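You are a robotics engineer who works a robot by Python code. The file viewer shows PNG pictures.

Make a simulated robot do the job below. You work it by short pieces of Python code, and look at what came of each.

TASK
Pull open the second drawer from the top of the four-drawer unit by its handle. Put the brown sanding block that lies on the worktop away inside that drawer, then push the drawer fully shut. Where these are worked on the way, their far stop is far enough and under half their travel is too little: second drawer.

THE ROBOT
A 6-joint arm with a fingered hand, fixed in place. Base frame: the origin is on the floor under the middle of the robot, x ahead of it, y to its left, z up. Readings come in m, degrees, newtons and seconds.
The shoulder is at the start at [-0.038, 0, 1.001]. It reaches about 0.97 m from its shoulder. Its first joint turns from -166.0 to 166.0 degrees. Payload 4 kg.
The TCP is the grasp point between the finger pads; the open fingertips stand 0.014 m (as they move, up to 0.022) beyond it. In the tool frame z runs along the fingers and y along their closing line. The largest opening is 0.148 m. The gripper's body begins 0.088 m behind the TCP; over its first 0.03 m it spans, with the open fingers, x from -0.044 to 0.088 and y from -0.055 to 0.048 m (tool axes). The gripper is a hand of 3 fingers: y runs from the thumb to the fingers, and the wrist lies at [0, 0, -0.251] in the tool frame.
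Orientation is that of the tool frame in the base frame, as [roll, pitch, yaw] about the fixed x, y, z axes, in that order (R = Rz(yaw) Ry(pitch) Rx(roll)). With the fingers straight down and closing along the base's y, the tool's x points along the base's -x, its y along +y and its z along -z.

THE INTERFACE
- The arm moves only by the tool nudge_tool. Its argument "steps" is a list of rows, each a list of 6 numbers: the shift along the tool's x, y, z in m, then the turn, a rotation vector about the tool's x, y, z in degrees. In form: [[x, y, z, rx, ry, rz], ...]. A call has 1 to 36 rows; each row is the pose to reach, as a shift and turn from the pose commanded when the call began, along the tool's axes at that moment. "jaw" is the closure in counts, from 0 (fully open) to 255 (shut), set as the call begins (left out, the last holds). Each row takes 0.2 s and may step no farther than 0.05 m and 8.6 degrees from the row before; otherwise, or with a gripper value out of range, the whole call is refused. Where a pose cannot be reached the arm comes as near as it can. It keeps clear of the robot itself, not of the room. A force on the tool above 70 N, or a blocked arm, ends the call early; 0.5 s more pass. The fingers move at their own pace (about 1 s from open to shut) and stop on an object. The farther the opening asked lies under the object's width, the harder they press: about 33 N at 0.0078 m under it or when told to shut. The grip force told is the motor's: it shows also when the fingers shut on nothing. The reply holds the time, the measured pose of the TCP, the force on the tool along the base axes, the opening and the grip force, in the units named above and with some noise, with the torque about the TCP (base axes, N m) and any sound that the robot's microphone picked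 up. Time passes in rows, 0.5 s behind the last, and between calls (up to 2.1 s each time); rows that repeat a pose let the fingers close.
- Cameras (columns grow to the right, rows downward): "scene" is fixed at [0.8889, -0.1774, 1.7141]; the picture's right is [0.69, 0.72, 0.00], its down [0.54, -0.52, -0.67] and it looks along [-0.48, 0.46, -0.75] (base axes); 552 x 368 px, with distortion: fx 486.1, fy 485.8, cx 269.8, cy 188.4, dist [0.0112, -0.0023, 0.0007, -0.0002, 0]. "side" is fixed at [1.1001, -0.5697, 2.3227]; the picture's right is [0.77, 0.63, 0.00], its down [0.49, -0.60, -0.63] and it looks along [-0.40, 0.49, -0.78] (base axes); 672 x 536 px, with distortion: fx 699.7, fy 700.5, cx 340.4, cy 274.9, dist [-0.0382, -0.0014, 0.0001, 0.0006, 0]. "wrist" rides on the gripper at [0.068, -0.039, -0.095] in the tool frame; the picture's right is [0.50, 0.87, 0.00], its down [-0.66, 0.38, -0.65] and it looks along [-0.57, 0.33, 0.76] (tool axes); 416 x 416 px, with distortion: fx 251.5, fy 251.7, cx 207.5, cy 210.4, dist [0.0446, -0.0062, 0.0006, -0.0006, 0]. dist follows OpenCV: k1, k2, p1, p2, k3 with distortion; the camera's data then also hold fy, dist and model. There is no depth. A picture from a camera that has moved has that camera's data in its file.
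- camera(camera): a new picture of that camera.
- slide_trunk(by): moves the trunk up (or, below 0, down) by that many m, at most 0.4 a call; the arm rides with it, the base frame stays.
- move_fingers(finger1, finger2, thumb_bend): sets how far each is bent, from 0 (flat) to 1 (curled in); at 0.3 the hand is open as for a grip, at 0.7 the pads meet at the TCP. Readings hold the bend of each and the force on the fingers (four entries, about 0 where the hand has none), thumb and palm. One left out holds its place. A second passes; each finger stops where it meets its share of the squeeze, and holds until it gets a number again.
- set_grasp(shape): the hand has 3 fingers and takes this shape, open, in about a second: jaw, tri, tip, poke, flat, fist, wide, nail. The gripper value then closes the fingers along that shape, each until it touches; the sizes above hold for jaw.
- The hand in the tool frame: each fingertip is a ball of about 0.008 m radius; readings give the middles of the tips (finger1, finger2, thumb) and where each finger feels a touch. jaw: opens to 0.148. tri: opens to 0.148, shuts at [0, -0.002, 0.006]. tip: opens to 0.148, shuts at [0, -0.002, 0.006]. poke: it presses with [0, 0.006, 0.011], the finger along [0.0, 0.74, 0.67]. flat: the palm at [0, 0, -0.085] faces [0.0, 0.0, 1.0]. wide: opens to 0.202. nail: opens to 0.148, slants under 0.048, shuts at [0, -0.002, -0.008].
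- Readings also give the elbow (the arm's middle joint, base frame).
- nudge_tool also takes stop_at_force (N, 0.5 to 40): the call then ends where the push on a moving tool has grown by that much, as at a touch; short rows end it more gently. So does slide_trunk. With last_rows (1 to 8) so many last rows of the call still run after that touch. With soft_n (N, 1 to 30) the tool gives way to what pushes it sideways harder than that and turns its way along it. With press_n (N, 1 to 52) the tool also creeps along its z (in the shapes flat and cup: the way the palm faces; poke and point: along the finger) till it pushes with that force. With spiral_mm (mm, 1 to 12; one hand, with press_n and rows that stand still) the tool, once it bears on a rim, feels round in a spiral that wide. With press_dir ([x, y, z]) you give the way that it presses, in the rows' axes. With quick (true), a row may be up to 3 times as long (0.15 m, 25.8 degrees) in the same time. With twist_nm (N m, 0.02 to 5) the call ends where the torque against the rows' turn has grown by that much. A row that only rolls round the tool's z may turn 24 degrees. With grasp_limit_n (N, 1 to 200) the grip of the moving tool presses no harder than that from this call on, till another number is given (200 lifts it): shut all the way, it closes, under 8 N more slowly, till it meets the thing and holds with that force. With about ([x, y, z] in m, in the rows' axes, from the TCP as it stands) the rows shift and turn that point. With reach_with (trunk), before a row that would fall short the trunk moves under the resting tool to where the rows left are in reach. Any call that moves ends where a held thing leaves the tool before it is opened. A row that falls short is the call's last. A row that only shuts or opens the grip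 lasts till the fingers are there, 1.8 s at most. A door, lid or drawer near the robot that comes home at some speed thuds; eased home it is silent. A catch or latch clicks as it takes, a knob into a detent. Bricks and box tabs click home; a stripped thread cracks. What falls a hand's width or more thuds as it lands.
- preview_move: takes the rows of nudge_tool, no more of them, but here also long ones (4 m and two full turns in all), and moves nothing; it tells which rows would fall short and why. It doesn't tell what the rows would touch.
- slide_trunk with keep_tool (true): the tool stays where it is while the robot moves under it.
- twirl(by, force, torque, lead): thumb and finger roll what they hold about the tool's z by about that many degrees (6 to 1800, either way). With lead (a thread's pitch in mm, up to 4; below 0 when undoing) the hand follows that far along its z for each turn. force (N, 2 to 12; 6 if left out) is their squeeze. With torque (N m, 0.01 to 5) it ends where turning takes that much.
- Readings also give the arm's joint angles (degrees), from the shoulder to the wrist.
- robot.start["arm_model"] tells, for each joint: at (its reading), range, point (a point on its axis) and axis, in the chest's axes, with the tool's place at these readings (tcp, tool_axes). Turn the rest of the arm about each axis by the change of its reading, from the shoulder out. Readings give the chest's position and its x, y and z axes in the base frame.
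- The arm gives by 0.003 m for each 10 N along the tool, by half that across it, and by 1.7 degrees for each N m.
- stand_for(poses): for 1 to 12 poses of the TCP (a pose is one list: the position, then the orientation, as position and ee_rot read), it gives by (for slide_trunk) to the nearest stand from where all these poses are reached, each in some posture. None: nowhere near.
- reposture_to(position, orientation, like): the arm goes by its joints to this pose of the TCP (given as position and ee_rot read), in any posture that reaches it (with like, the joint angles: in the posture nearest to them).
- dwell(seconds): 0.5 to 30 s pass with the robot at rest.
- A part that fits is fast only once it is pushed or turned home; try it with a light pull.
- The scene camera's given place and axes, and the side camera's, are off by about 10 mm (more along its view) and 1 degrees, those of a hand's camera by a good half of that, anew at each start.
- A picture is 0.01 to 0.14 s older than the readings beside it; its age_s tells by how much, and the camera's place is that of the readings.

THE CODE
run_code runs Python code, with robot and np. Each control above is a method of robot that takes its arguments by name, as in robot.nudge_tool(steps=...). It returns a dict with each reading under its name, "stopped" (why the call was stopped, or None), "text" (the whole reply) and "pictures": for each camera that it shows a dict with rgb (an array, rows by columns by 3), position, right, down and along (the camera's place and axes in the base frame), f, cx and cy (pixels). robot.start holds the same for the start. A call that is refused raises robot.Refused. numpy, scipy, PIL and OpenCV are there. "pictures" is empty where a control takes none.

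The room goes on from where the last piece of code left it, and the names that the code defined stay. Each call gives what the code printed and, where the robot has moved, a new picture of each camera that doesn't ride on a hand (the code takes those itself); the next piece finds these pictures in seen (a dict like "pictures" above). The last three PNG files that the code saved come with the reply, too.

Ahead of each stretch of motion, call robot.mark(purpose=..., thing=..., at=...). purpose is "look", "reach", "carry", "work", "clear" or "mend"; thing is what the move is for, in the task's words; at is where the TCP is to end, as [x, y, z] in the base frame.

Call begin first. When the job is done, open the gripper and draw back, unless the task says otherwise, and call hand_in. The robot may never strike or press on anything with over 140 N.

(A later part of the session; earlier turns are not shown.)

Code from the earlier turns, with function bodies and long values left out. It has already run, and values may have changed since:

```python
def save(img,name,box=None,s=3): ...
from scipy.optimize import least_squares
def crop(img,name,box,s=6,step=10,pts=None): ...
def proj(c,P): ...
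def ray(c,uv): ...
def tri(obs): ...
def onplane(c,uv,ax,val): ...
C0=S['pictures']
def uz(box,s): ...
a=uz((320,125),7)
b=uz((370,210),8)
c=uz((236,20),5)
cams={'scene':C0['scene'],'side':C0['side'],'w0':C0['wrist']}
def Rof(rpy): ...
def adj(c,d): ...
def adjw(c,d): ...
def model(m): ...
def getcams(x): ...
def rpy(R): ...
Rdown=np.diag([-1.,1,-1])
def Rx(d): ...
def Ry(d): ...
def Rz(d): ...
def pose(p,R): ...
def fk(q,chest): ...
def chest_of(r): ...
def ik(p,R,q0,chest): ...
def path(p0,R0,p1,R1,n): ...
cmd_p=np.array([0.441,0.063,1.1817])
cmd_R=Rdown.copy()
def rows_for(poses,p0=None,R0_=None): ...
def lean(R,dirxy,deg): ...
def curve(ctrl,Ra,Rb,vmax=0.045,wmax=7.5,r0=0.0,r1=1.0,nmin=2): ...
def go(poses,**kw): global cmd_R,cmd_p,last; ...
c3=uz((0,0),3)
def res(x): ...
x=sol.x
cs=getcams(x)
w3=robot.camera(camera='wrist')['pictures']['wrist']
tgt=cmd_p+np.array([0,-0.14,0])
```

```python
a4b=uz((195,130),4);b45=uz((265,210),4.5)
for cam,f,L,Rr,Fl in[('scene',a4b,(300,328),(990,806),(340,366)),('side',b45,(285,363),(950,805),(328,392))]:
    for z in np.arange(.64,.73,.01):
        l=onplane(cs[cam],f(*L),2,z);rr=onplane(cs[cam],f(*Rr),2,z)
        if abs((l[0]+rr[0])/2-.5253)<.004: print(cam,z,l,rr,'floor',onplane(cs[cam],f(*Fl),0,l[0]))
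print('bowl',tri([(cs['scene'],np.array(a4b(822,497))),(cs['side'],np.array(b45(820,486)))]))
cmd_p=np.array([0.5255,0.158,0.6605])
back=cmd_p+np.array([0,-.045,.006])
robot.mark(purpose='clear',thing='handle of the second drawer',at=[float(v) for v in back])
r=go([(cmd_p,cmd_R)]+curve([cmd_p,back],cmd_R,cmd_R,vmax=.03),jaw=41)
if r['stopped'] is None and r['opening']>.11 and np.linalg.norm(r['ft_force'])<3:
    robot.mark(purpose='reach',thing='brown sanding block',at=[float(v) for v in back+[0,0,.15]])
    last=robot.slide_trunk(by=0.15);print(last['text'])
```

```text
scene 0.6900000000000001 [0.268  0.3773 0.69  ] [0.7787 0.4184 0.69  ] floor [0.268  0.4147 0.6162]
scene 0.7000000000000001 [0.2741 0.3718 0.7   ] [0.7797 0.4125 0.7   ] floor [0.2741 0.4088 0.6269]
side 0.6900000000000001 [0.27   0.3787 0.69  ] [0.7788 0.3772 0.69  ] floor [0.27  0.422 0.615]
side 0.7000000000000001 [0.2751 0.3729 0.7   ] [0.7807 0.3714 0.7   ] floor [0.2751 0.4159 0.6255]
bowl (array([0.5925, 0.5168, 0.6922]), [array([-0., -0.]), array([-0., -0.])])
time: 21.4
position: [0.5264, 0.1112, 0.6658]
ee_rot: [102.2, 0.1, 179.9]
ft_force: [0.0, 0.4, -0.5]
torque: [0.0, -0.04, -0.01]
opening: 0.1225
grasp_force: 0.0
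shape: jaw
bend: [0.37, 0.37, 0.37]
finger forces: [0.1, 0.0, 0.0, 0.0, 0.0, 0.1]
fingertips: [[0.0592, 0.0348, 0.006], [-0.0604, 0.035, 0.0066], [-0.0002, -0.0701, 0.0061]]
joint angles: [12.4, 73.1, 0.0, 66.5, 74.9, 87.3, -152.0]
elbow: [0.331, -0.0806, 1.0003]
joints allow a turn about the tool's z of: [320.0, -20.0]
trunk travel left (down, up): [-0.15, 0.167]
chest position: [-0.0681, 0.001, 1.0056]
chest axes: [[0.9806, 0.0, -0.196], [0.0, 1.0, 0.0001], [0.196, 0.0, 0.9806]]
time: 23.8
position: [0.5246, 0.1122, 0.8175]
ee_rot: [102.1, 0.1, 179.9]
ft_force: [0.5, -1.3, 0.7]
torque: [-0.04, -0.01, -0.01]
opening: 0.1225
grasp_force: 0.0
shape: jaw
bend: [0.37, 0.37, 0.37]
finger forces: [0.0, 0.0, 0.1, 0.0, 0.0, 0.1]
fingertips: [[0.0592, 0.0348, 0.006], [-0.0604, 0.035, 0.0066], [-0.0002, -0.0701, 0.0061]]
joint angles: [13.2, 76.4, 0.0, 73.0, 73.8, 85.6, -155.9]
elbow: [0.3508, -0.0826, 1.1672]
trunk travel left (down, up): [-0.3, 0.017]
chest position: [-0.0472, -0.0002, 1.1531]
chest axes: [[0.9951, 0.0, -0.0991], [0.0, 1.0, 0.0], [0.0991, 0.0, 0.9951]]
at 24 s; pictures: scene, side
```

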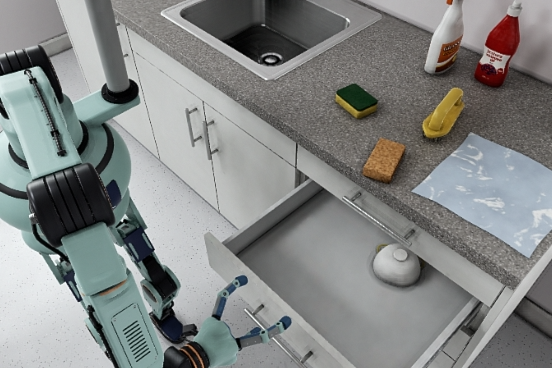

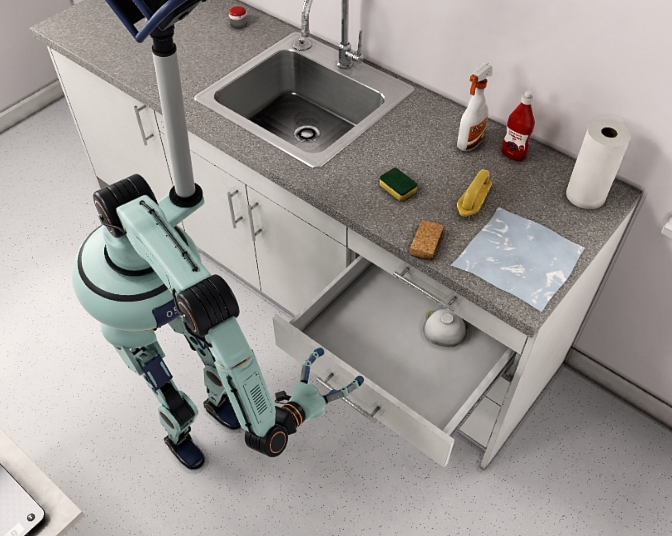

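```python
cmd_p,cmd_R=np.array(last['position']),Rof(last['ee_rot'])
ch1=chest_of(last)
yb=19.0;v=np.array([np.cos(np.radians(yb)),np.sin(np.radians(yb)),0]);u=np.array([-v[1],v[0],0])
blk=np.array([.480,.537,.925])
Rb=lean(Rz(90+yb)@Rdown,(.7,.7),3.5)
gb=blk-0.018*v;gb[2]=.931
hov=gb-0.06*Rb[:,2]
pp=curve([cmd_p,[.50,.25,.98],[.47,.40,1.03],hov],cmd_R,Rb,r1=.92)
q=np.array(last['joint angles']);tp=np.array(last['fingertips']);ok=True
for p,R in pp:
    q,e=ik(p,R,q,ch1);T=p+tp@R.T;print(p,np.round(q),round(e,4),'tips ymax %.3f zmin %.3f'%(T[:,1].max(),T[:,2].min()))
    ok&=e<1e-3 and (T[:,1].max()<.43 or T[:,2].min()>.96)
print(ik(gb,Rb,q,ch1))
pv=robot.preview_move(steps=rows_for(pp+[(gb,Rb)]))['text'];print(pv)
if ok and pv.startswith('every'):
    robot.mark(purpose='reach',thing='brown sanding block',at=[float(t) for t in hov])
    r=go(pp)
    w4=robot.camera(camera='wrist')['pictures']['wrist']
    cor=[blk+su*.056*u+sv*.0305*v+[0,0,h] for su in(-1,1) for sv in(-1,1) for h in(-.012,.012)]
    crop(w4['rgb'],'c.png',(0,0,416,416),3,step=20,pts=proj(adjw(w4,x[12:18]),cor))
```

```text
[0.5234 0.1187 0.8251] [  12.   75.    0.   74.   72.   85. -157.] 0.0 tips ymax 0.135 zmin 0.755
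[0.521 0.132 0.84 ] [  11.   72.    0.   75.   70.   84. -159.] 0.0 tips ymax 0.154 zmin 0.771
[0.5179 0.1491 0.8581] [   8.   68.    0.   77.   67.   82. -161.] 0.0 tips ymax 0.178 zmin 0.791
[0.5147 0.1669 0.8756] [   6.   64.    0.   78.   64.   80. -162.] 0.0 tips ymax 0.201 zmin 0.810
[0.5114 0.1853 0.8924] [   3.   60.    0.   79.   60.   78. -163.] 0.0 tips ymax 0.226 zmin 0.830
[0.5079 0.2043 0.9085] [  -0.   57.    0.   79.   57.   76. -164.] 0.0 tips ymax 0.250 zmin 0.849
[0.5043 0.224  0.9237] [  -3.   54.    0.   80.   54.   74. -164.] 0.0 tips ymax 0.274 zmin 0.868
[0.5007 0.2444 0.9379] [  -6.   51.    0.   79.   50.   72. -164.] 0.0 tips ymax 0.299 zmin 0.886
[0.4969 0.2655 0.9511] [ -10.   49.    0.   79.   46.   70. -164.] 0.0 tips ymax 0.323 zmin 0.904
[0.4931 0.2872 0.9631] [ -14.   47.    0.   78.   42.   69. -163.] 0.0 tips ymax 0.347 zmin 0.921
[0.4893 0.3097 0.9739] [ -17.   46.    0.   77.   37.   67. -162.] 0.0 tips ymax 0.371 zmin 0.936
[0.4854 0.3327 0.9832] [ -21.   45.    0.   75.   32.   66. -160.] 0.0 tips ymax 0.395 zmin 0.951
[0.4816 0.3563 0.9909] [ -25.   44.    0.   73.   27.   65. -158.] 0.0 tips ymax 0.418 zmin 0.963
[0.4779 0.3804 0.9969] [ -29.   44.    0.   70.   21.   65. -157.] 0.0 tips ymax 0.441 zmin 0.975
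[0.4743 0.405  1.001 ] [ -33.   45.    0.   67.   16.   65. -155.] 0.0 tips ymax 0.464 zmin 0.984
[0.4709 0.4298 1.0032] [ -37.   46.    0.   63.   10.   65. -153.] 0.0 tips ymax 0.486 zmin 0.989
[0.4677 0.4547 1.0033] [ -41.   48.    0.   59.    4.   66. -152.] 0.0 tips ymax 0.507 zmin 0.991
[0.4649 0.4796 1.0013] [ -45.   51.    0.   55.   -2.   67. -151.] 0.0 tips ymax 0.528 zmin 0.991
[0.4624 0.5043 0.9972] [ -47.   55.    0.   49.   -5.   69. -151.] 0.0 tips ymax 0.550 zmin 0.988
[0.461  0.5205 0.9932] [ -48.   58.    0.   43.   -5.   72. -150.] 0.0 tips ymax 0.567 zmin 0.984
[0.4604 0.5285 0.9909] [ -49.   60.    0.   40.   -5.   73. -149.] 0.0 tips ymax 0.575 zmin 0.981
(array([ -48.2753,   64.1412,    0.    ,   40.68  ,   -4.7695,   67.9494, -149.327 ]), np.float64(2.075091505914053e-08))
every row is in reach
fingertips at the last pose, as now bent (base frame): [[0.451, 0.463, 0.922], [0.412, 0.577, 0.926], [0.531, 0.554, 0.93]]
time: 28.3
position: [0.4609, 0.5292, 0.9913]
ee_rot: [-176.9, 1.7, -70.9]
ft_force: [-0.1, -0.2, 0.9]
torque: [-0.02, -0.01, -0.01]
opening: 0.1225
grasp_force: 0.0
shape: jaw
bend: [0.37, 0.37, 0.37]
finger forces: [0.0, 0.0, 0.0, 0.0, 0.1, 0.0]
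fingertips: [[0.0592, 0.0348, 0.006], [-0.0604, 0.035, 0.0066], [-0.0002, -0.0701, 0.0061]]
joint angles: [-48.6, 59.4, 0.0, 40.4, -4.5, 72.8, -149.5]
elbow: [0.2267, 0.2581, 1.2871]
joints allow a turn about the tool's z of: [320.0, -20.0]
trunk travel left (down, up): [-0.3, 0.017]
chest position: [-0.0456, 0.0007, 1.1539]
chest axes: [[0.9949, 0.0, -0.1007], [0.0, 1.0, -0.0002], [0.1007, 0.0002, 0.9949]]
at 28 s; pictures: scene, side, c.png
```

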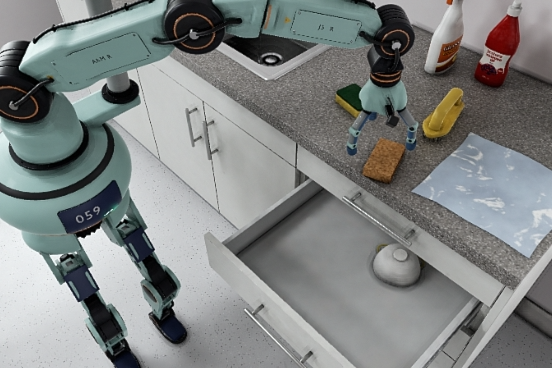

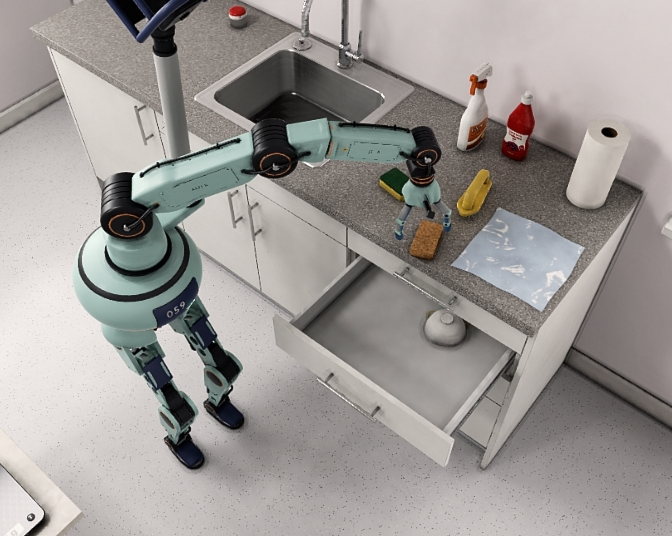

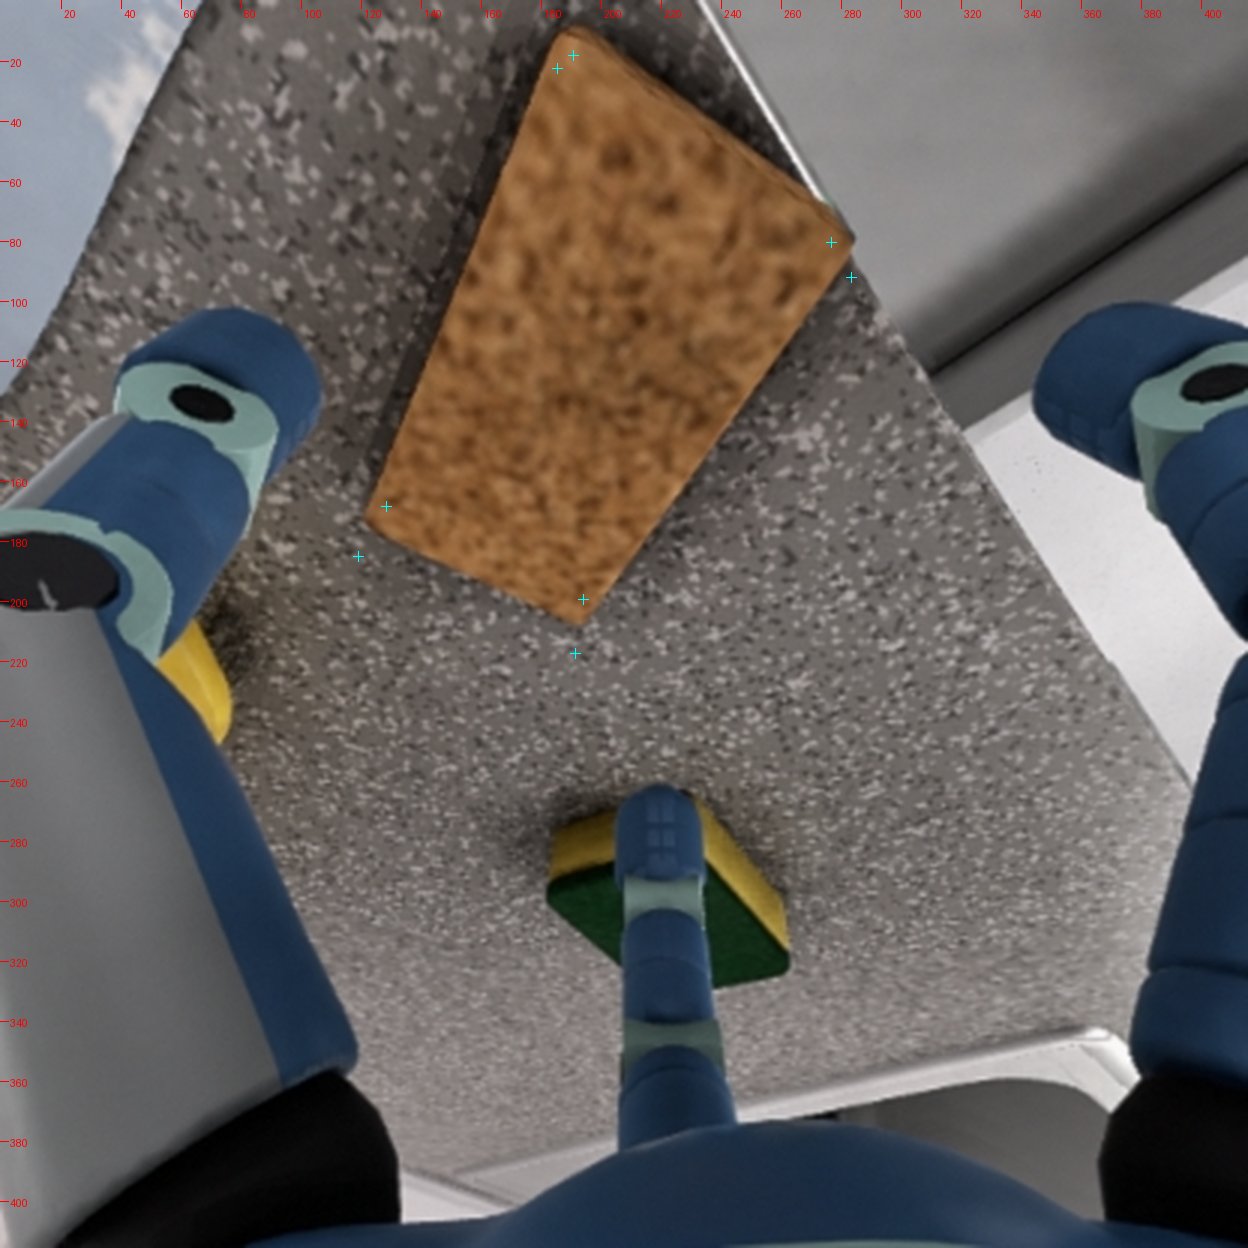

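```python
cw=adjw(w4,x[12:18])
for n,p,q,w in [('fl',(424,91),(417,77),(582,628)),('fr',(601,147),(594,126),(363,518)),('nl',(303,305),(318,310),(857,245)),('nr',(490,360),(503,352),(560,35))]:
    print(n,*tri([(cs['scene'],np.array(a(*p))),(cs['side'],np.array(b(*q))),(cw,np.array(c3(*w)))]), onplane(cw,c3(*w),2,.935))
print('nrb',*tri([(cs['scene'],np.array(a(484,409))),(cs['side'],np.array(b(498,401))),(cw,np.array(c3(578,25)))]))
print('edge',[onplane(cw,c3(*w),2,.913) for w in[(722,40),(940,405),(1185,775)]])
```

```text
fl [0.4437 0.5644 0.9518] [array([0.2, 0.1]), array([0.2, 0.9]), array([1. , 3.7])] [0.4374 0.5735 0.935 ]
fr [0.5005 0.5798 0.9548] [array([-0.3,  0.1]), array([-0.7,  0.7]), array([-4.4,  2.6])] [0.4964 0.5912 0.935 ]
nl [0.4728 0.4704 0.9404] [array([ 0.3, -0.1]), array([0.3, 0.4]), array([2.2, 2.5])] [0.4728 0.4706 0.935 ]
nr [0.5294 0.4899 0.9448] [array([ 0.4, -0.3]), array([-0.3,  0.3]), array([0.1, 0.3])] [0.5299 0.4911 0.935 ]
nrb [0.5302 0.49   0.9224] [array([-0.2, -0. ]), array([-0.3, -0. ]), array([-2.1, -0.8])]
edge [array([0.5109, 0.472 , 0.913 ]), array([0.4223, 0.4731, 0.913 ]), array([0.2492, 0.4718, 0.913 ])]
at 28 s; pictures: none, as the robot has not moved
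```

```python
cams['w4']=w4
res1=res
BO=[('fl',1,'scene',a(424,89)),('fl',1,'side',b(417,76)),('fl',1,'w4',c3(582,630)),
    ('fr',1,'scene',a(603,147)),('fr',1,'side',b(596,126)),('fr',1,'w4',c3(361,519)),
    ('nl',1,'w4',c3(859,243)),('nl',0,'scene',a(296,350)),('nl',0,'side',b(314,358)),('nr',0,'scene',a(486,412)),('nr',0,'side',b(500,403)),
    ('nr',0,'w0',c(682,1054)),('nl',0,'w0',c(780,938)),('nr',0,'w4',c3(578,22)),('nr',1,'w4',c3(560,28)),('nl',1,'w0',c(812,985)),('nr',1,'w0',c(706,1103))]
ED=[('w4',c3(722,40)),('w4',c3(940,405)),('w4',c3(1185,775)),('w0',c(152,1392)),('w1',c3(1130,950)),('w1',c3(800,1118))]
def corner(bp,zt,n,top):
    cx_,cy_,ya,L,W,H=bp;vv=np.array([np.cos(ya),np.sin(ya),0]);uu=np.array([-vv[1],vv[0],0])
    return np.array([cx_,cy_,zt+H*top])+(1 if n[0]=='f' else -1)*L/2*uu+(1 if n[1]=='r' else -1)*W/2*vv
def res2(y):
    xx=y[:42];bp=y[42:48];ye=y[48];zt=xx[35]-.001
    r=list(res1(xx));cs=getcams(xx)
    for n,top,k,uv in BO: r+=list((proj(cs[k],corner(bp,zt,n,top))[0]-uv)/(2.0 if k=='w4' else 1.))
    th=xx[20]
    for k,uv in ED:
        p1=np.array([.525,ye,zt]);p2=p1+[np.cos(th),np.sin(th),0];cc=cs[k]
        n=np.cross(p1-cc['position'],p2-cc['position']);n/=np.linalg.norm(n);r.append(ray(cc,uv)@n*cc['f']/1.5)
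    return np.array(r)
s2=least_squares(res2,np.r_[x,.48,.537,.33,.11,.061,.025,.475],loss='soft_l1');y=s2.x
sd=np.sqrt(np.diag(np.linalg.inv(s2.jac.T@s2.jac)))
print(s2.cost,y[:18].reshape(3,6),y[18:42],y[42:],sd[42:],sd[35],sep='\n');print(s2.fun[-40:])
cs2=getcams(y[:42]);cor=[corner(y[42:48],y[35]-.001,n,t) for n in('fl','fr','nl','nr') for t in(0,1)]
crop(C0['scene']['rgb'],'a.png',(350,125,420,195),10,pts=proj(cs2['scene'],cor))
crop(C0['wrist']['rgb'],'b.png',(356,195,416,255),10,pts=proj(cs2['w0'],cor))
crop(w4['rgb'],'c.png',(100,0,320,220),4,step=20,pts=proj(cs2['w4'],cor))
```

```text
43.97677890375234
[[-0.0055  0.0074  0.0098  0.0053 -0.015   0.0055]
 [-0.0025 -0.0016  0.0231 -0.0023 -0.0004 -0.0019]
 [-0.0055  0.0023 -0.0055  0.0041  0.0036  0.0077]]
[0.5278 0.5149 0.001  0.0794 0.0984 0.0375 0.7997 0.6579 0.5145 0.3919 0.297  0.7273 0.5859 0.4446 0.1652 0.5764 0.5107 0.9157 0.8319 0.5303 0.9149 0.5635
 0.7687 0.9156]
[0.4847 0.5335 0.3274 0.1071 0.0609 0.0248 0.4749]
[0.001  0.0015 0.009  0.0021 0.0011 0.002  0.0012]
0.0013846031360402907
[-0.116   0.3999 -0.0183  0.4447  0.0708 -0.0373 -0.0889  0.2771 -0.398   0.1313 -0.1899  1.1008 -0.0268  1.0147  0.2948  0.2361  0.3361 -0.2894 -0.5228
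  0.5782 -0.4735  0.4134 -1.2207 -0.4131 -0.8955  0.3508 -0.5036 -0.3165 -0.2186 -0.0036  0.5166 -0.2383  0.412  -1.2387  0.5739 -0.4799  0.2169  0.5195
  1.3432 -0.0881]
at 28 s; pictures: a.png, b.png, c.png
```

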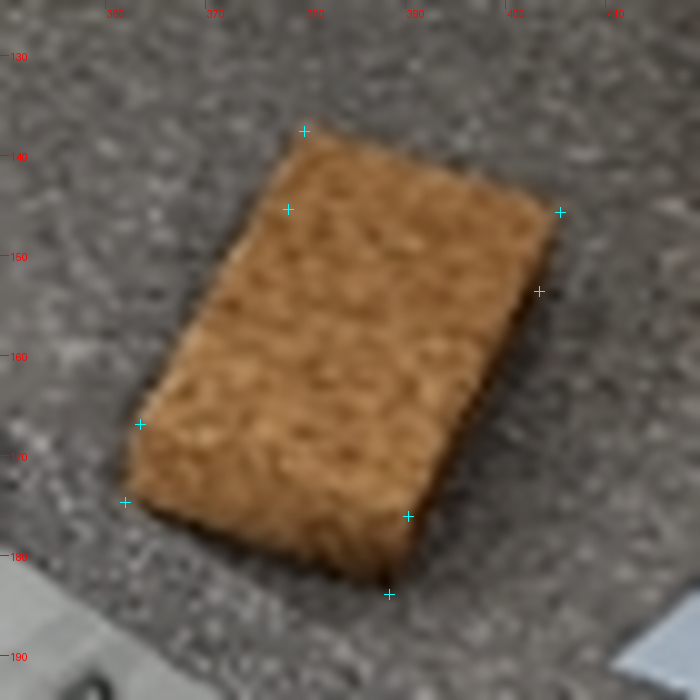

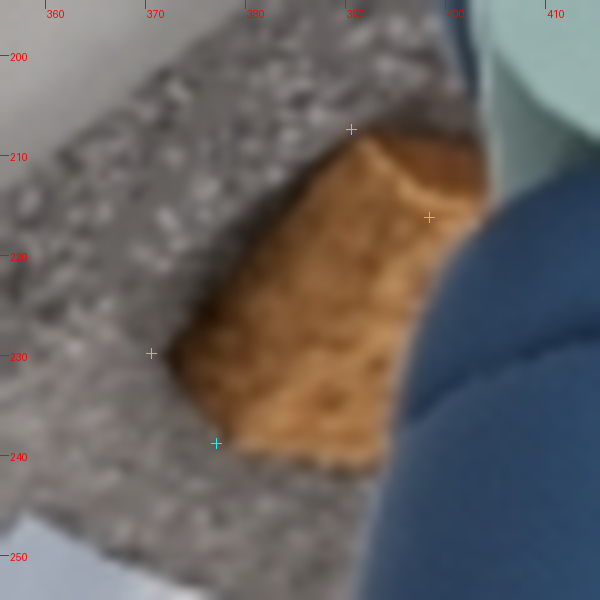

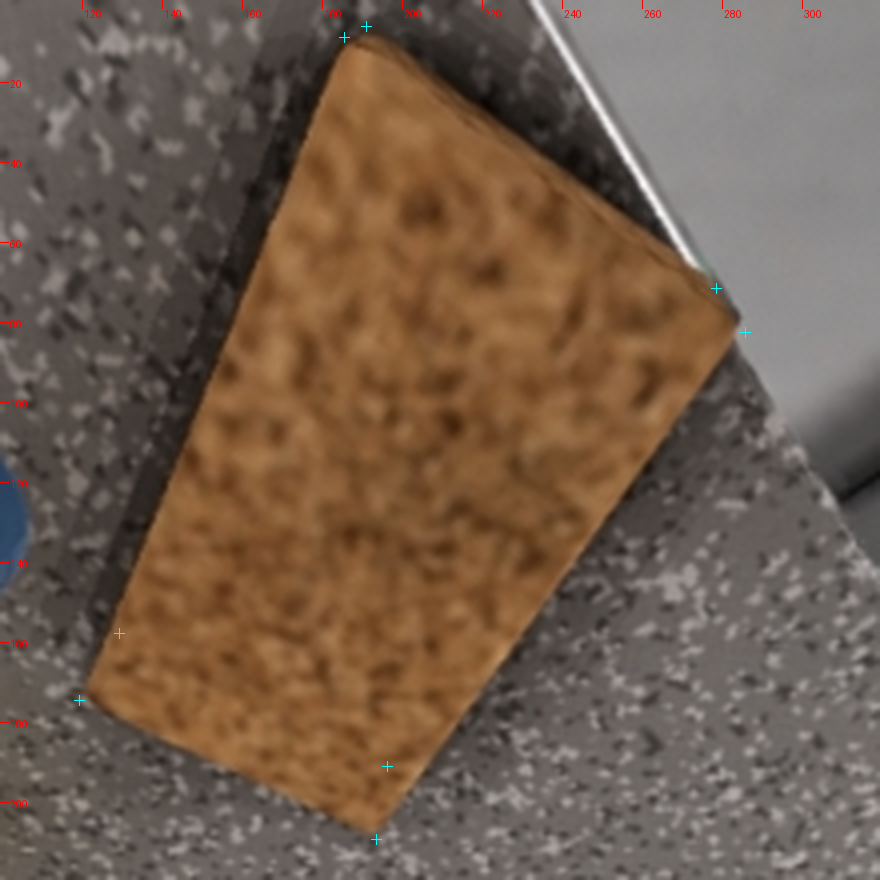

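```python
blk=np.array([.4847,.5335,.927])
Rg=lean(Rz(90+yb)@Rdown,(.7,.7),2.0)
gb=blk-0.019*v;gb[2]=.933
pp=curve([cmd_p,gb+[0,0,.03],gb],cmd_R,Rg,vmax=.02)
pv=robot.preview_move(steps=rows_for(pp))['text'];print(pv)
if pv.startswith('every'):
    robot.mark(purpose='reach',thing='brown sanding block',at=[float(t) for t in gb])
    r=go(pp)
    if r['stopped'] is None and np.linalg.norm(r['ft_force'])<4:
        r=go([(cmd_p,cmd_R)],jaw=255,grasp_limit_n=15)
    w5=robot.camera(camera='wrist')['pictures']['wrist'];save(w5['rgb'],'c.png',None,2.5)
```

```text
every row is in reach
fingertips at the last pose, as now bent (base frame): [[0.455, 0.459, 0.926], [0.416, 0.573, 0.928], [0.534, 0.55, 0.93]]
time: 29.6
position: [0.468, 0.5275, 0.9337]
ee_rot: [-178.5, 1.1, -70.8]
ft_force: [0.5, 0.9, -0.9]
torque: [-0.01, 0.0, 0.04]
opening: 0.1225
grasp_force: 0.1
shape: jaw
bend: [0.37, 0.37, 0.37]
finger forces: [0.0, 0.1, 0.0, 0.1, 0.1, 0.0]
fingertips: [[0.0592, 0.0348, 0.006], [-0.0604, 0.035, 0.0066], [-0.0002, -0.0701, 0.0061]]
joint angles: [-47.8, 65.9, 0.0, 36.6, -4.3, 71.7, -150.2]
elbow: [0.2335, 0.2664, 1.246]
joints allow a turn about the tool's z of: [320.0, -20.0]
trunk travel left (down, up): [-0.3, 0.017]
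chest position: [-0.0456, 0.0007, 1.1538]
chest axes: [[0.9949, 0.0, -0.1007], [0.0, 1.0, -0.0002], [0.1007, 0.0002, 0.9949]]
time: 31.7
position: [0.4679, 0.5273, 0.9341]
ee_rot: [-178.5, 1.1, -70.8]
ft_force: [-0.8, -0.2, 0.5]
mean force: [0.04, 0.15, 0.13]
torque: [-0.05, -0.01, 0.0]
opening: 0.083
grasp_force: 0.0
shape: jaw
bend: [0.5, 0.5, 0.45]
finger forces: [0.0, 0.4, 0.1, 0.0, 0.4, 0.0]
fingertips: [[0.0387, 0.0227, 0.0061], [-0.0385, 0.0236, 0.0057], [-0.0003, -0.0547, 0.0057]]
touch: [-, [-0.0387, 0.0154, 0.006], [-0.0002, -0.0469, 0.0055]]
joint angles: [-47.8, 65.8, 0.0, 36.7, -4.3, 71.7, -150.2]
elbow: [0.2344, 0.262, 1.2459]
joints allow a turn about the tool's z of: [320.0, -20.0]
trunk travel left (down, up): [-0.3, 0.017]
chest position: [-0.0457, 0.0005, 1.1539]
chest axes: [[0.9949, 0.0, -0.1006], [0.0, 1.0, 0.0], [0.1006, 0.0, 0.9949]]
at 32 s; pictures: scene, side, c.png
```

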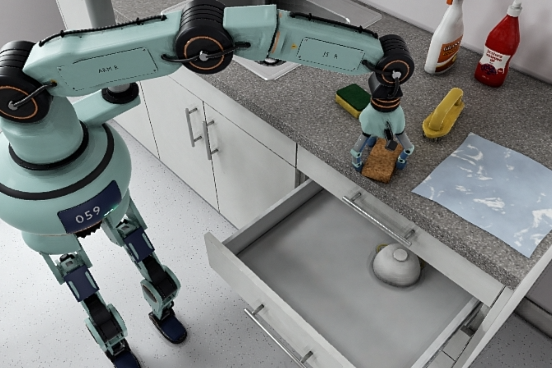

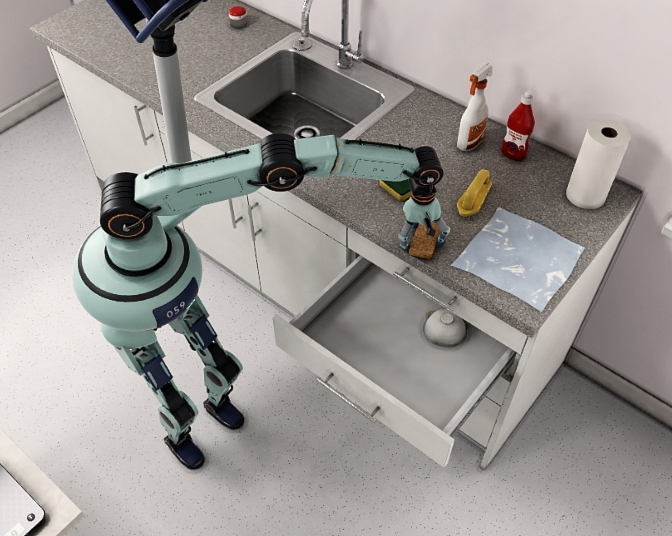

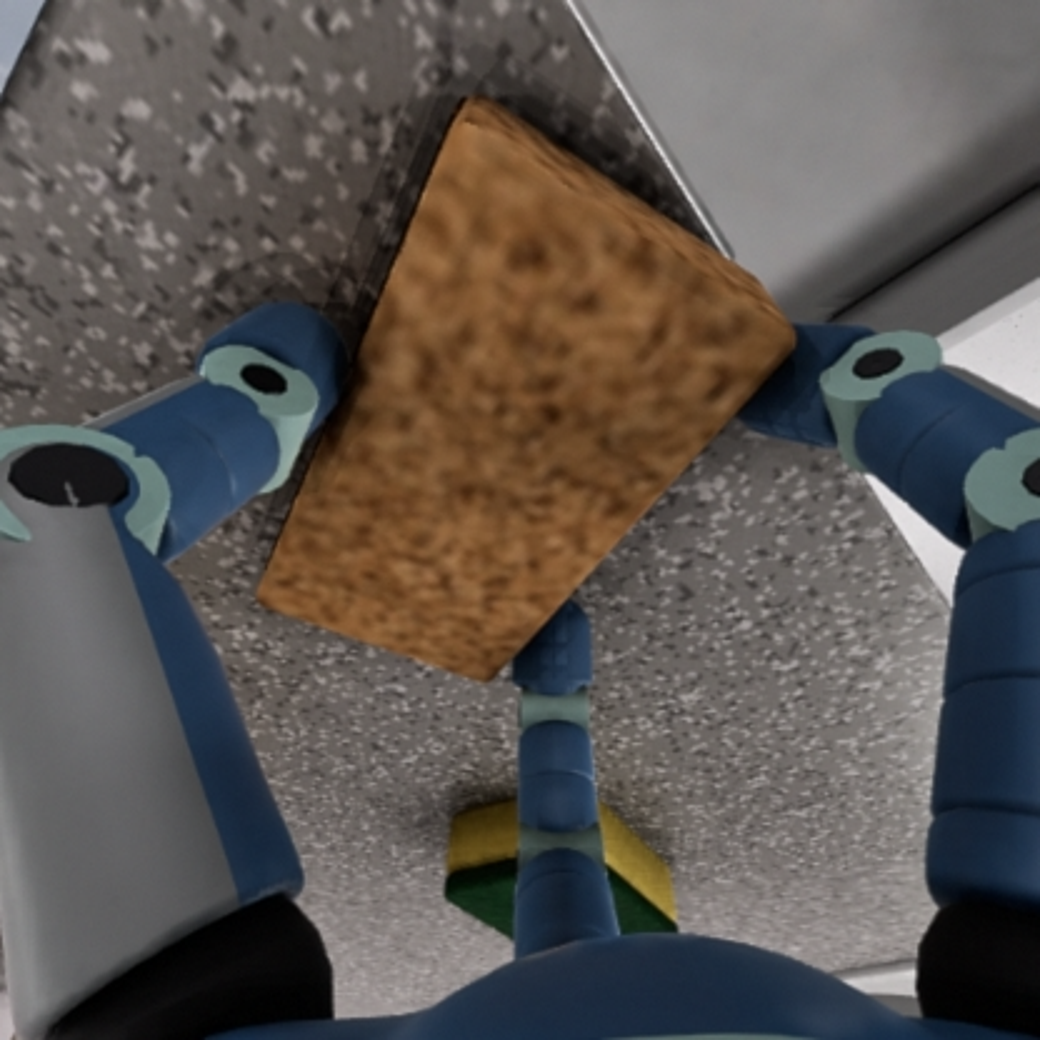

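```python
r=robot.camera(camera='wrist');print(r['text']);save(r['pictures']['wrist']['rgb'],'c.png',None,2)
Rp=Rz(90+10)@Rdown
place=np.array([.455,.355,.619+.0190])
above=place+[0,0,.03]
pp=curve([cmd_p,cmd_p+[0,0,.10],[.46,.35,1.08],[.455,.345,.90],above],cmd_R,Rp,r0=.1,r1=.7)
q=np.array(last['joint angles']);ch1=chest_of(last)
cb=np.array([Rg.T@(corner(y[42:48],y[35]-.001,n,t)-gb) for n in('fl','fr','nl','nr') for t in(0,1)])
for p,R in pp:
    q,e=ik(p,R,q,ch1);T=p+cb@R.T;print(p,np.round(q),round(e,4),'blk ymax %.3f zmin %.3f'%(T[:,1].max(),T[:,2].min()))
print(robot.preview_move(steps=rows_for(pp+[(place-[0,0,.01],Rp)]))['text'])
```

```text
taken
[0.4667 0.5252 0.9508] [ -48.   64.    0.   38.   -5.   72. -150.] 0.0 blk ymax 0.592 zmin 0.933
[0.466  0.5088 0.9825] [ -47.   58.    0.   44.   -5.   72. -151.] 0.0 blk ymax 0.575 zmin 0.964
[0.4643 0.4718 1.0069] [ -45.   50.    0.   55.   -4.   69. -151.] 0.0 blk ymax 0.538 zmin 0.988
[0.462  0.4278 1.0043] [ -43.   44.    0.   67.   -4.   63. -152.] 0.0 blk ymax 0.493 zmin 0.985
[0.4598 0.3938 0.9758] [ -40.   43.    0.   75.   -4.   57. -153.] 0.0 blk ymax 0.458 zmin 0.956
[0.4582 0.3735 0.9358] [ -39.   44.    0.   80.   -5.   51. -152.] 0.0 blk ymax 0.437 zmin 0.916
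[0.4571 0.362  0.8924] [ -37.   47.    0.   82.   -5.   46. -152.] 0.0 blk ymax 0.425 zmin 0.872
[0.4563 0.3558 0.8478] [ -37.   51.    0.   82.   -5.   42. -150.] 0.0 blk ymax 0.418 zmin 0.827
[0.4557 0.353  0.8029] [ -36.   56.    0.   81.   -6.   38. -149.] 0.0 blk ymax 0.414 zmin 0.782
[0.4553 0.3525 0.758 ] [ -36.   61.    0.   79.   -6.   35. -149.] 0.0 blk ymax 0.414 zmin 0.737
[0.4551 0.3533 0.713 ] [ -36.   67.    0.   75.   -6.   33. -149.] 0.0 blk ymax 0.415 zmin 0.692
[0.455  0.3544 0.683 ] [ -36.   71.    0.   72.   -6.   32. -149.] 0.0 blk ymax 0.416 zmin 0.662
[0.455 0.355 0.668] [ -36.   73.    0.   70.   -6.   32. -149.] 0.0 blk ymax 0.416 zmin 0.647
every row is in reach
fingertips at the last pose, as now bent (base frame): [[0.44, 0.313, 0.623], [0.427, 0.39, 0.623], [0.509, 0.365, 0.623]]
at 32 s; pictures: scene, side, c.png
```

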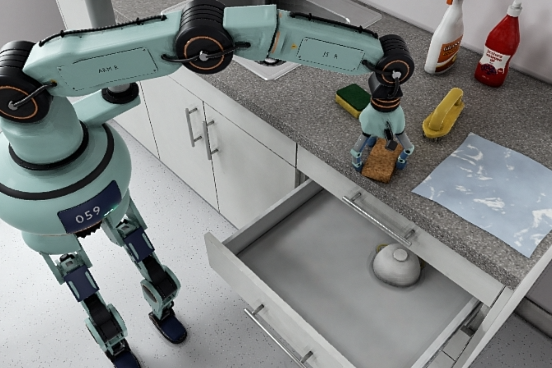

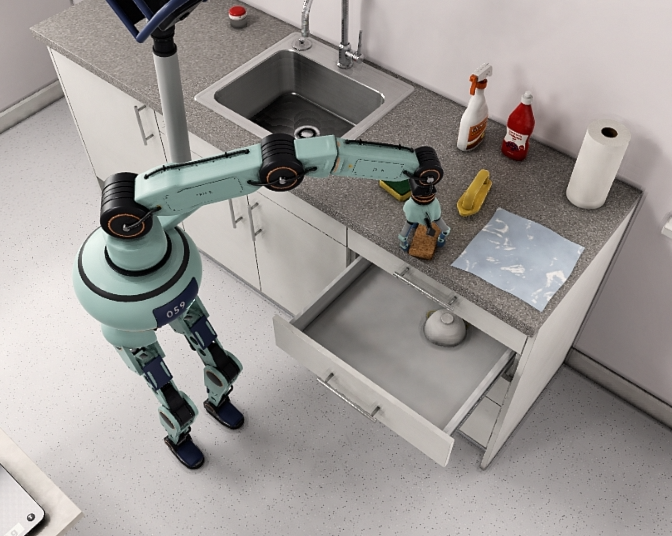

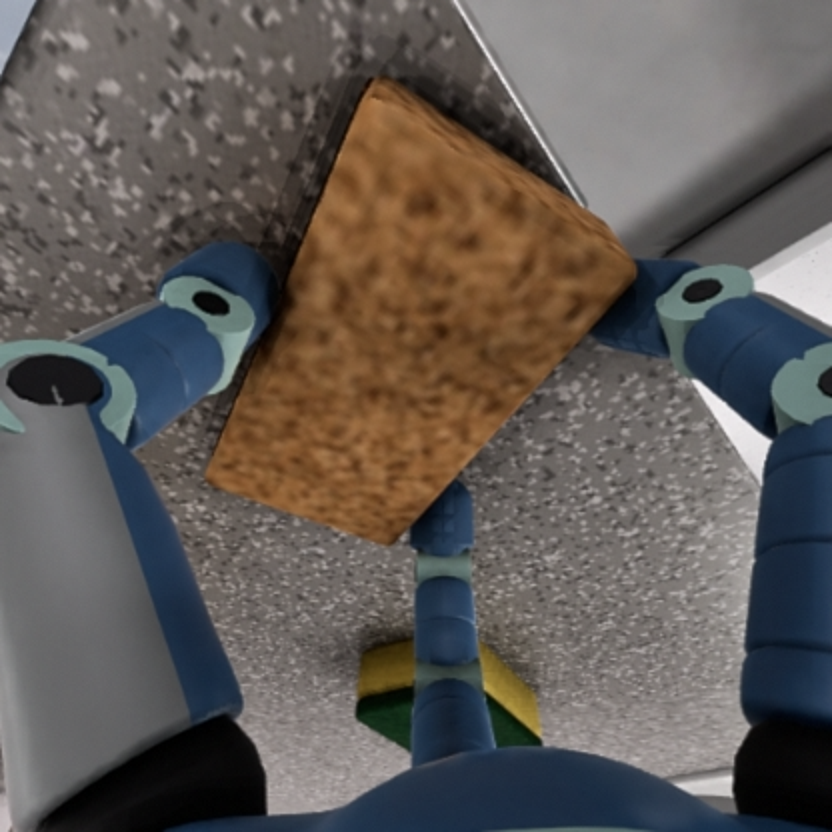

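```python
r=robot.dwell(seconds=0.5);last=r;print(r['text'])
if r['grasp_force']>8 and r['opening']>.06:
    Rp=Rg
    above=np.array([.455,.352,.657])
    pp=curve([cmd_p,cmd_p+[0,0,.09],[.46,.35,1.06],[.455,.345,.90],above],cmd_R,Rp,vmax=.04)
    robot.mark(purpose='carry',thing='brown sanding block',at=[.455,.352,.638])
    r=go(pp)
    w6=robot.camera(camera='wrist')['pictures']['wrist'];save(w6['rgb'],'c.png',None,2)
```

```text
time: 32.2
position: [0.4679, 0.5273, 0.9341]
ee_rot: [-178.5, 1.1, -70.8]
ft_force: [0.5, 0.3, 0.5]
mean force: [0.1, -0.29, 0.04]
torque: [0.03, -0.01, -0.01]
opening: 0.0805
grasp_force: 8.7
shape: jaw
bend: [0.5, 0.53, 0.45]
finger forces: [0.0, 1.1, 0.0, 0.1, 1.1, 0.0]
fingertips: [[0.0387, 0.0227, 0.0061], [-0.0348, 0.0209, 0.0065], [0.0005, -0.0549, 0.006]]
touch: [-, [-0.0347, 0.0142, 0.0073], [-0.0003, -0.0485, 0.0055]]
joint angles: [-47.8, 65.8, 0.0, 36.7, -4.3, 71.7, -150.2]
elbow: [0.2344, 0.262, 1.2459]
trunk travel left (down, up): [-0.3, 0.017]
chest position: [-0.0457, 0.0005, 1.1539]
chest axes: [[0.9949, 0.0, -0.1006], [0.0, 1.0, 0.0], [0.1006, 0.0, 0.9949]]
time: 35.7
position: [0.4547, 0.3522, 0.6573]
ee_rot: [-178.5, 1.1, -70.8]
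ft_force: [-0.9, 1.2, 0.0]
torque: [0.04, 0.04, -0.04]
opening: 0.0701
grasp_force: 15.1
shape: jaw
bend: [0.59, 0.61, 0.45]
finger forces: [10.2, 11.1, 0.0, 0.0, 21.1, 0.1]
fingertips: [[0.0233, 0.0172, 0.0044], [-0.0214, 0.0167, 0.0047], [0.0005, -0.0549, 0.006]]
touch: [[0.0256, 0.0121, 0.0054], [-0.0209, 0.0121, 0.0058], [0.0001, -0.0496, 0.0064]]
joint angles: [-35.3, 73.9, 0.0, 71.6, -5.8, 28.1, -158.8]
elbow: [0.294, 0.2116, 1.1893]
joints allow a turn about the tool's z of: [330.0, -10.0]
trunk travel left (down, up): [-0.3, 0.017]
chest position: [-0.0457, 0.0005, 1.1539]
chest axes: [[0.9949, 0.0, -0.1005], [0.0, 1.0, 0.0], [0.1005, 0.0, 0.9949]]
at 36 s; pictures: scene, side, c.png
```

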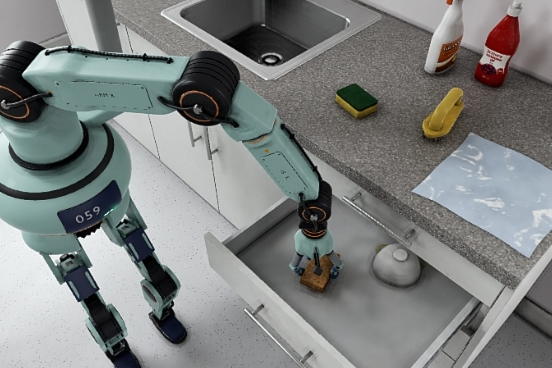

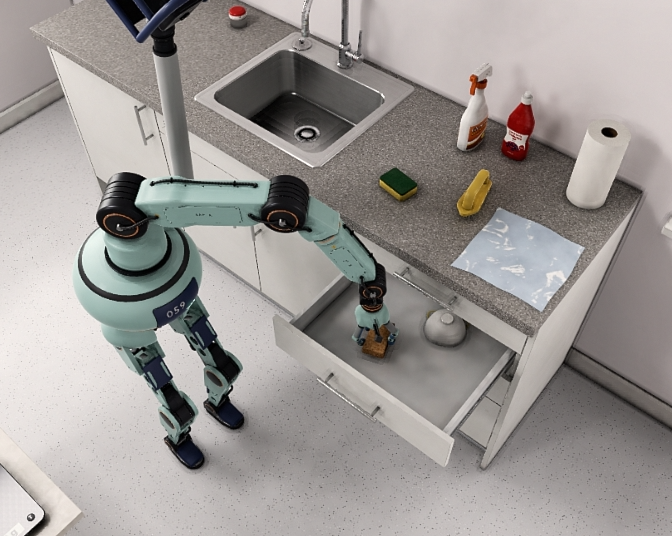

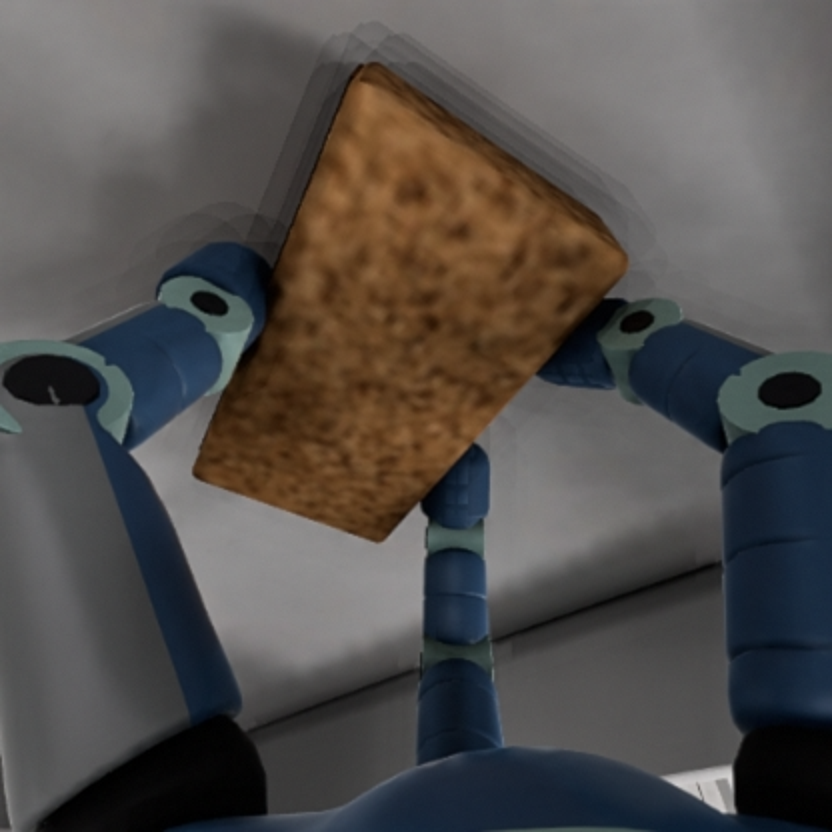

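```python
robot.mark(purpose='carry',thing='brown sanding block',at=[.455,.352,.638])
p0=cmd_p.copy()
r=go([(p0-[0,0,.004*i],cmd_R) for i in range(1,10)],stop_at_force=3)
w7=robot.camera(camera='wrist')['pictures']['wrist'];save(w7['rgb'],'c.png',None,2)
```

```text
time: 37.5
position: [0.456, 0.3535, 0.6396]
ee_rot: [-178.4, 1.1, -70.8]
ft_force: [0.0, -0.9, -0.3]
torque: [0.0, -0.12, 0.01]
opening: 0.0685
grasp_force: 15.1
shape: jaw
bend: [0.6, 0.61, 0.46]
finger forces: [8.1, 9.3, 0.1, 0.0, 17.8, 0.0]
fingertips: [[0.0219, 0.0193, 0.0029], [-0.0184, 0.0189, 0.0029], [-0.0012, -0.0533, 0.006]]
touch: [[0.0222, 0.0142, 0.0035], [-0.0191, 0.0139, 0.0039], [0.0008, -0.0483, 0.0056]]
joint angles: [-35.2, 76.6, 0.0, 69.0, -5.9, 27.8, -158.8]
elbow: [0.2937, 0.2166, 1.171]
joints allow a turn about the tool's z of: [330.0, -10.0]
trunk travel left (down, up): [-0.299, 0.018]
chest position: [-0.0459, 0.0004, 1.1538]
chest axes: [[0.9949, 0.0, -0.1005], [0.0, 1.0, 0.0001], [0.1005, -0.0001, 0.9949]]
stopped in row 6: the force on the tool changed by as much as was asked; the commanded pose now lies on the row's line, as far along as the tool got
at 38 s; pictures: scene, side, c.png
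```

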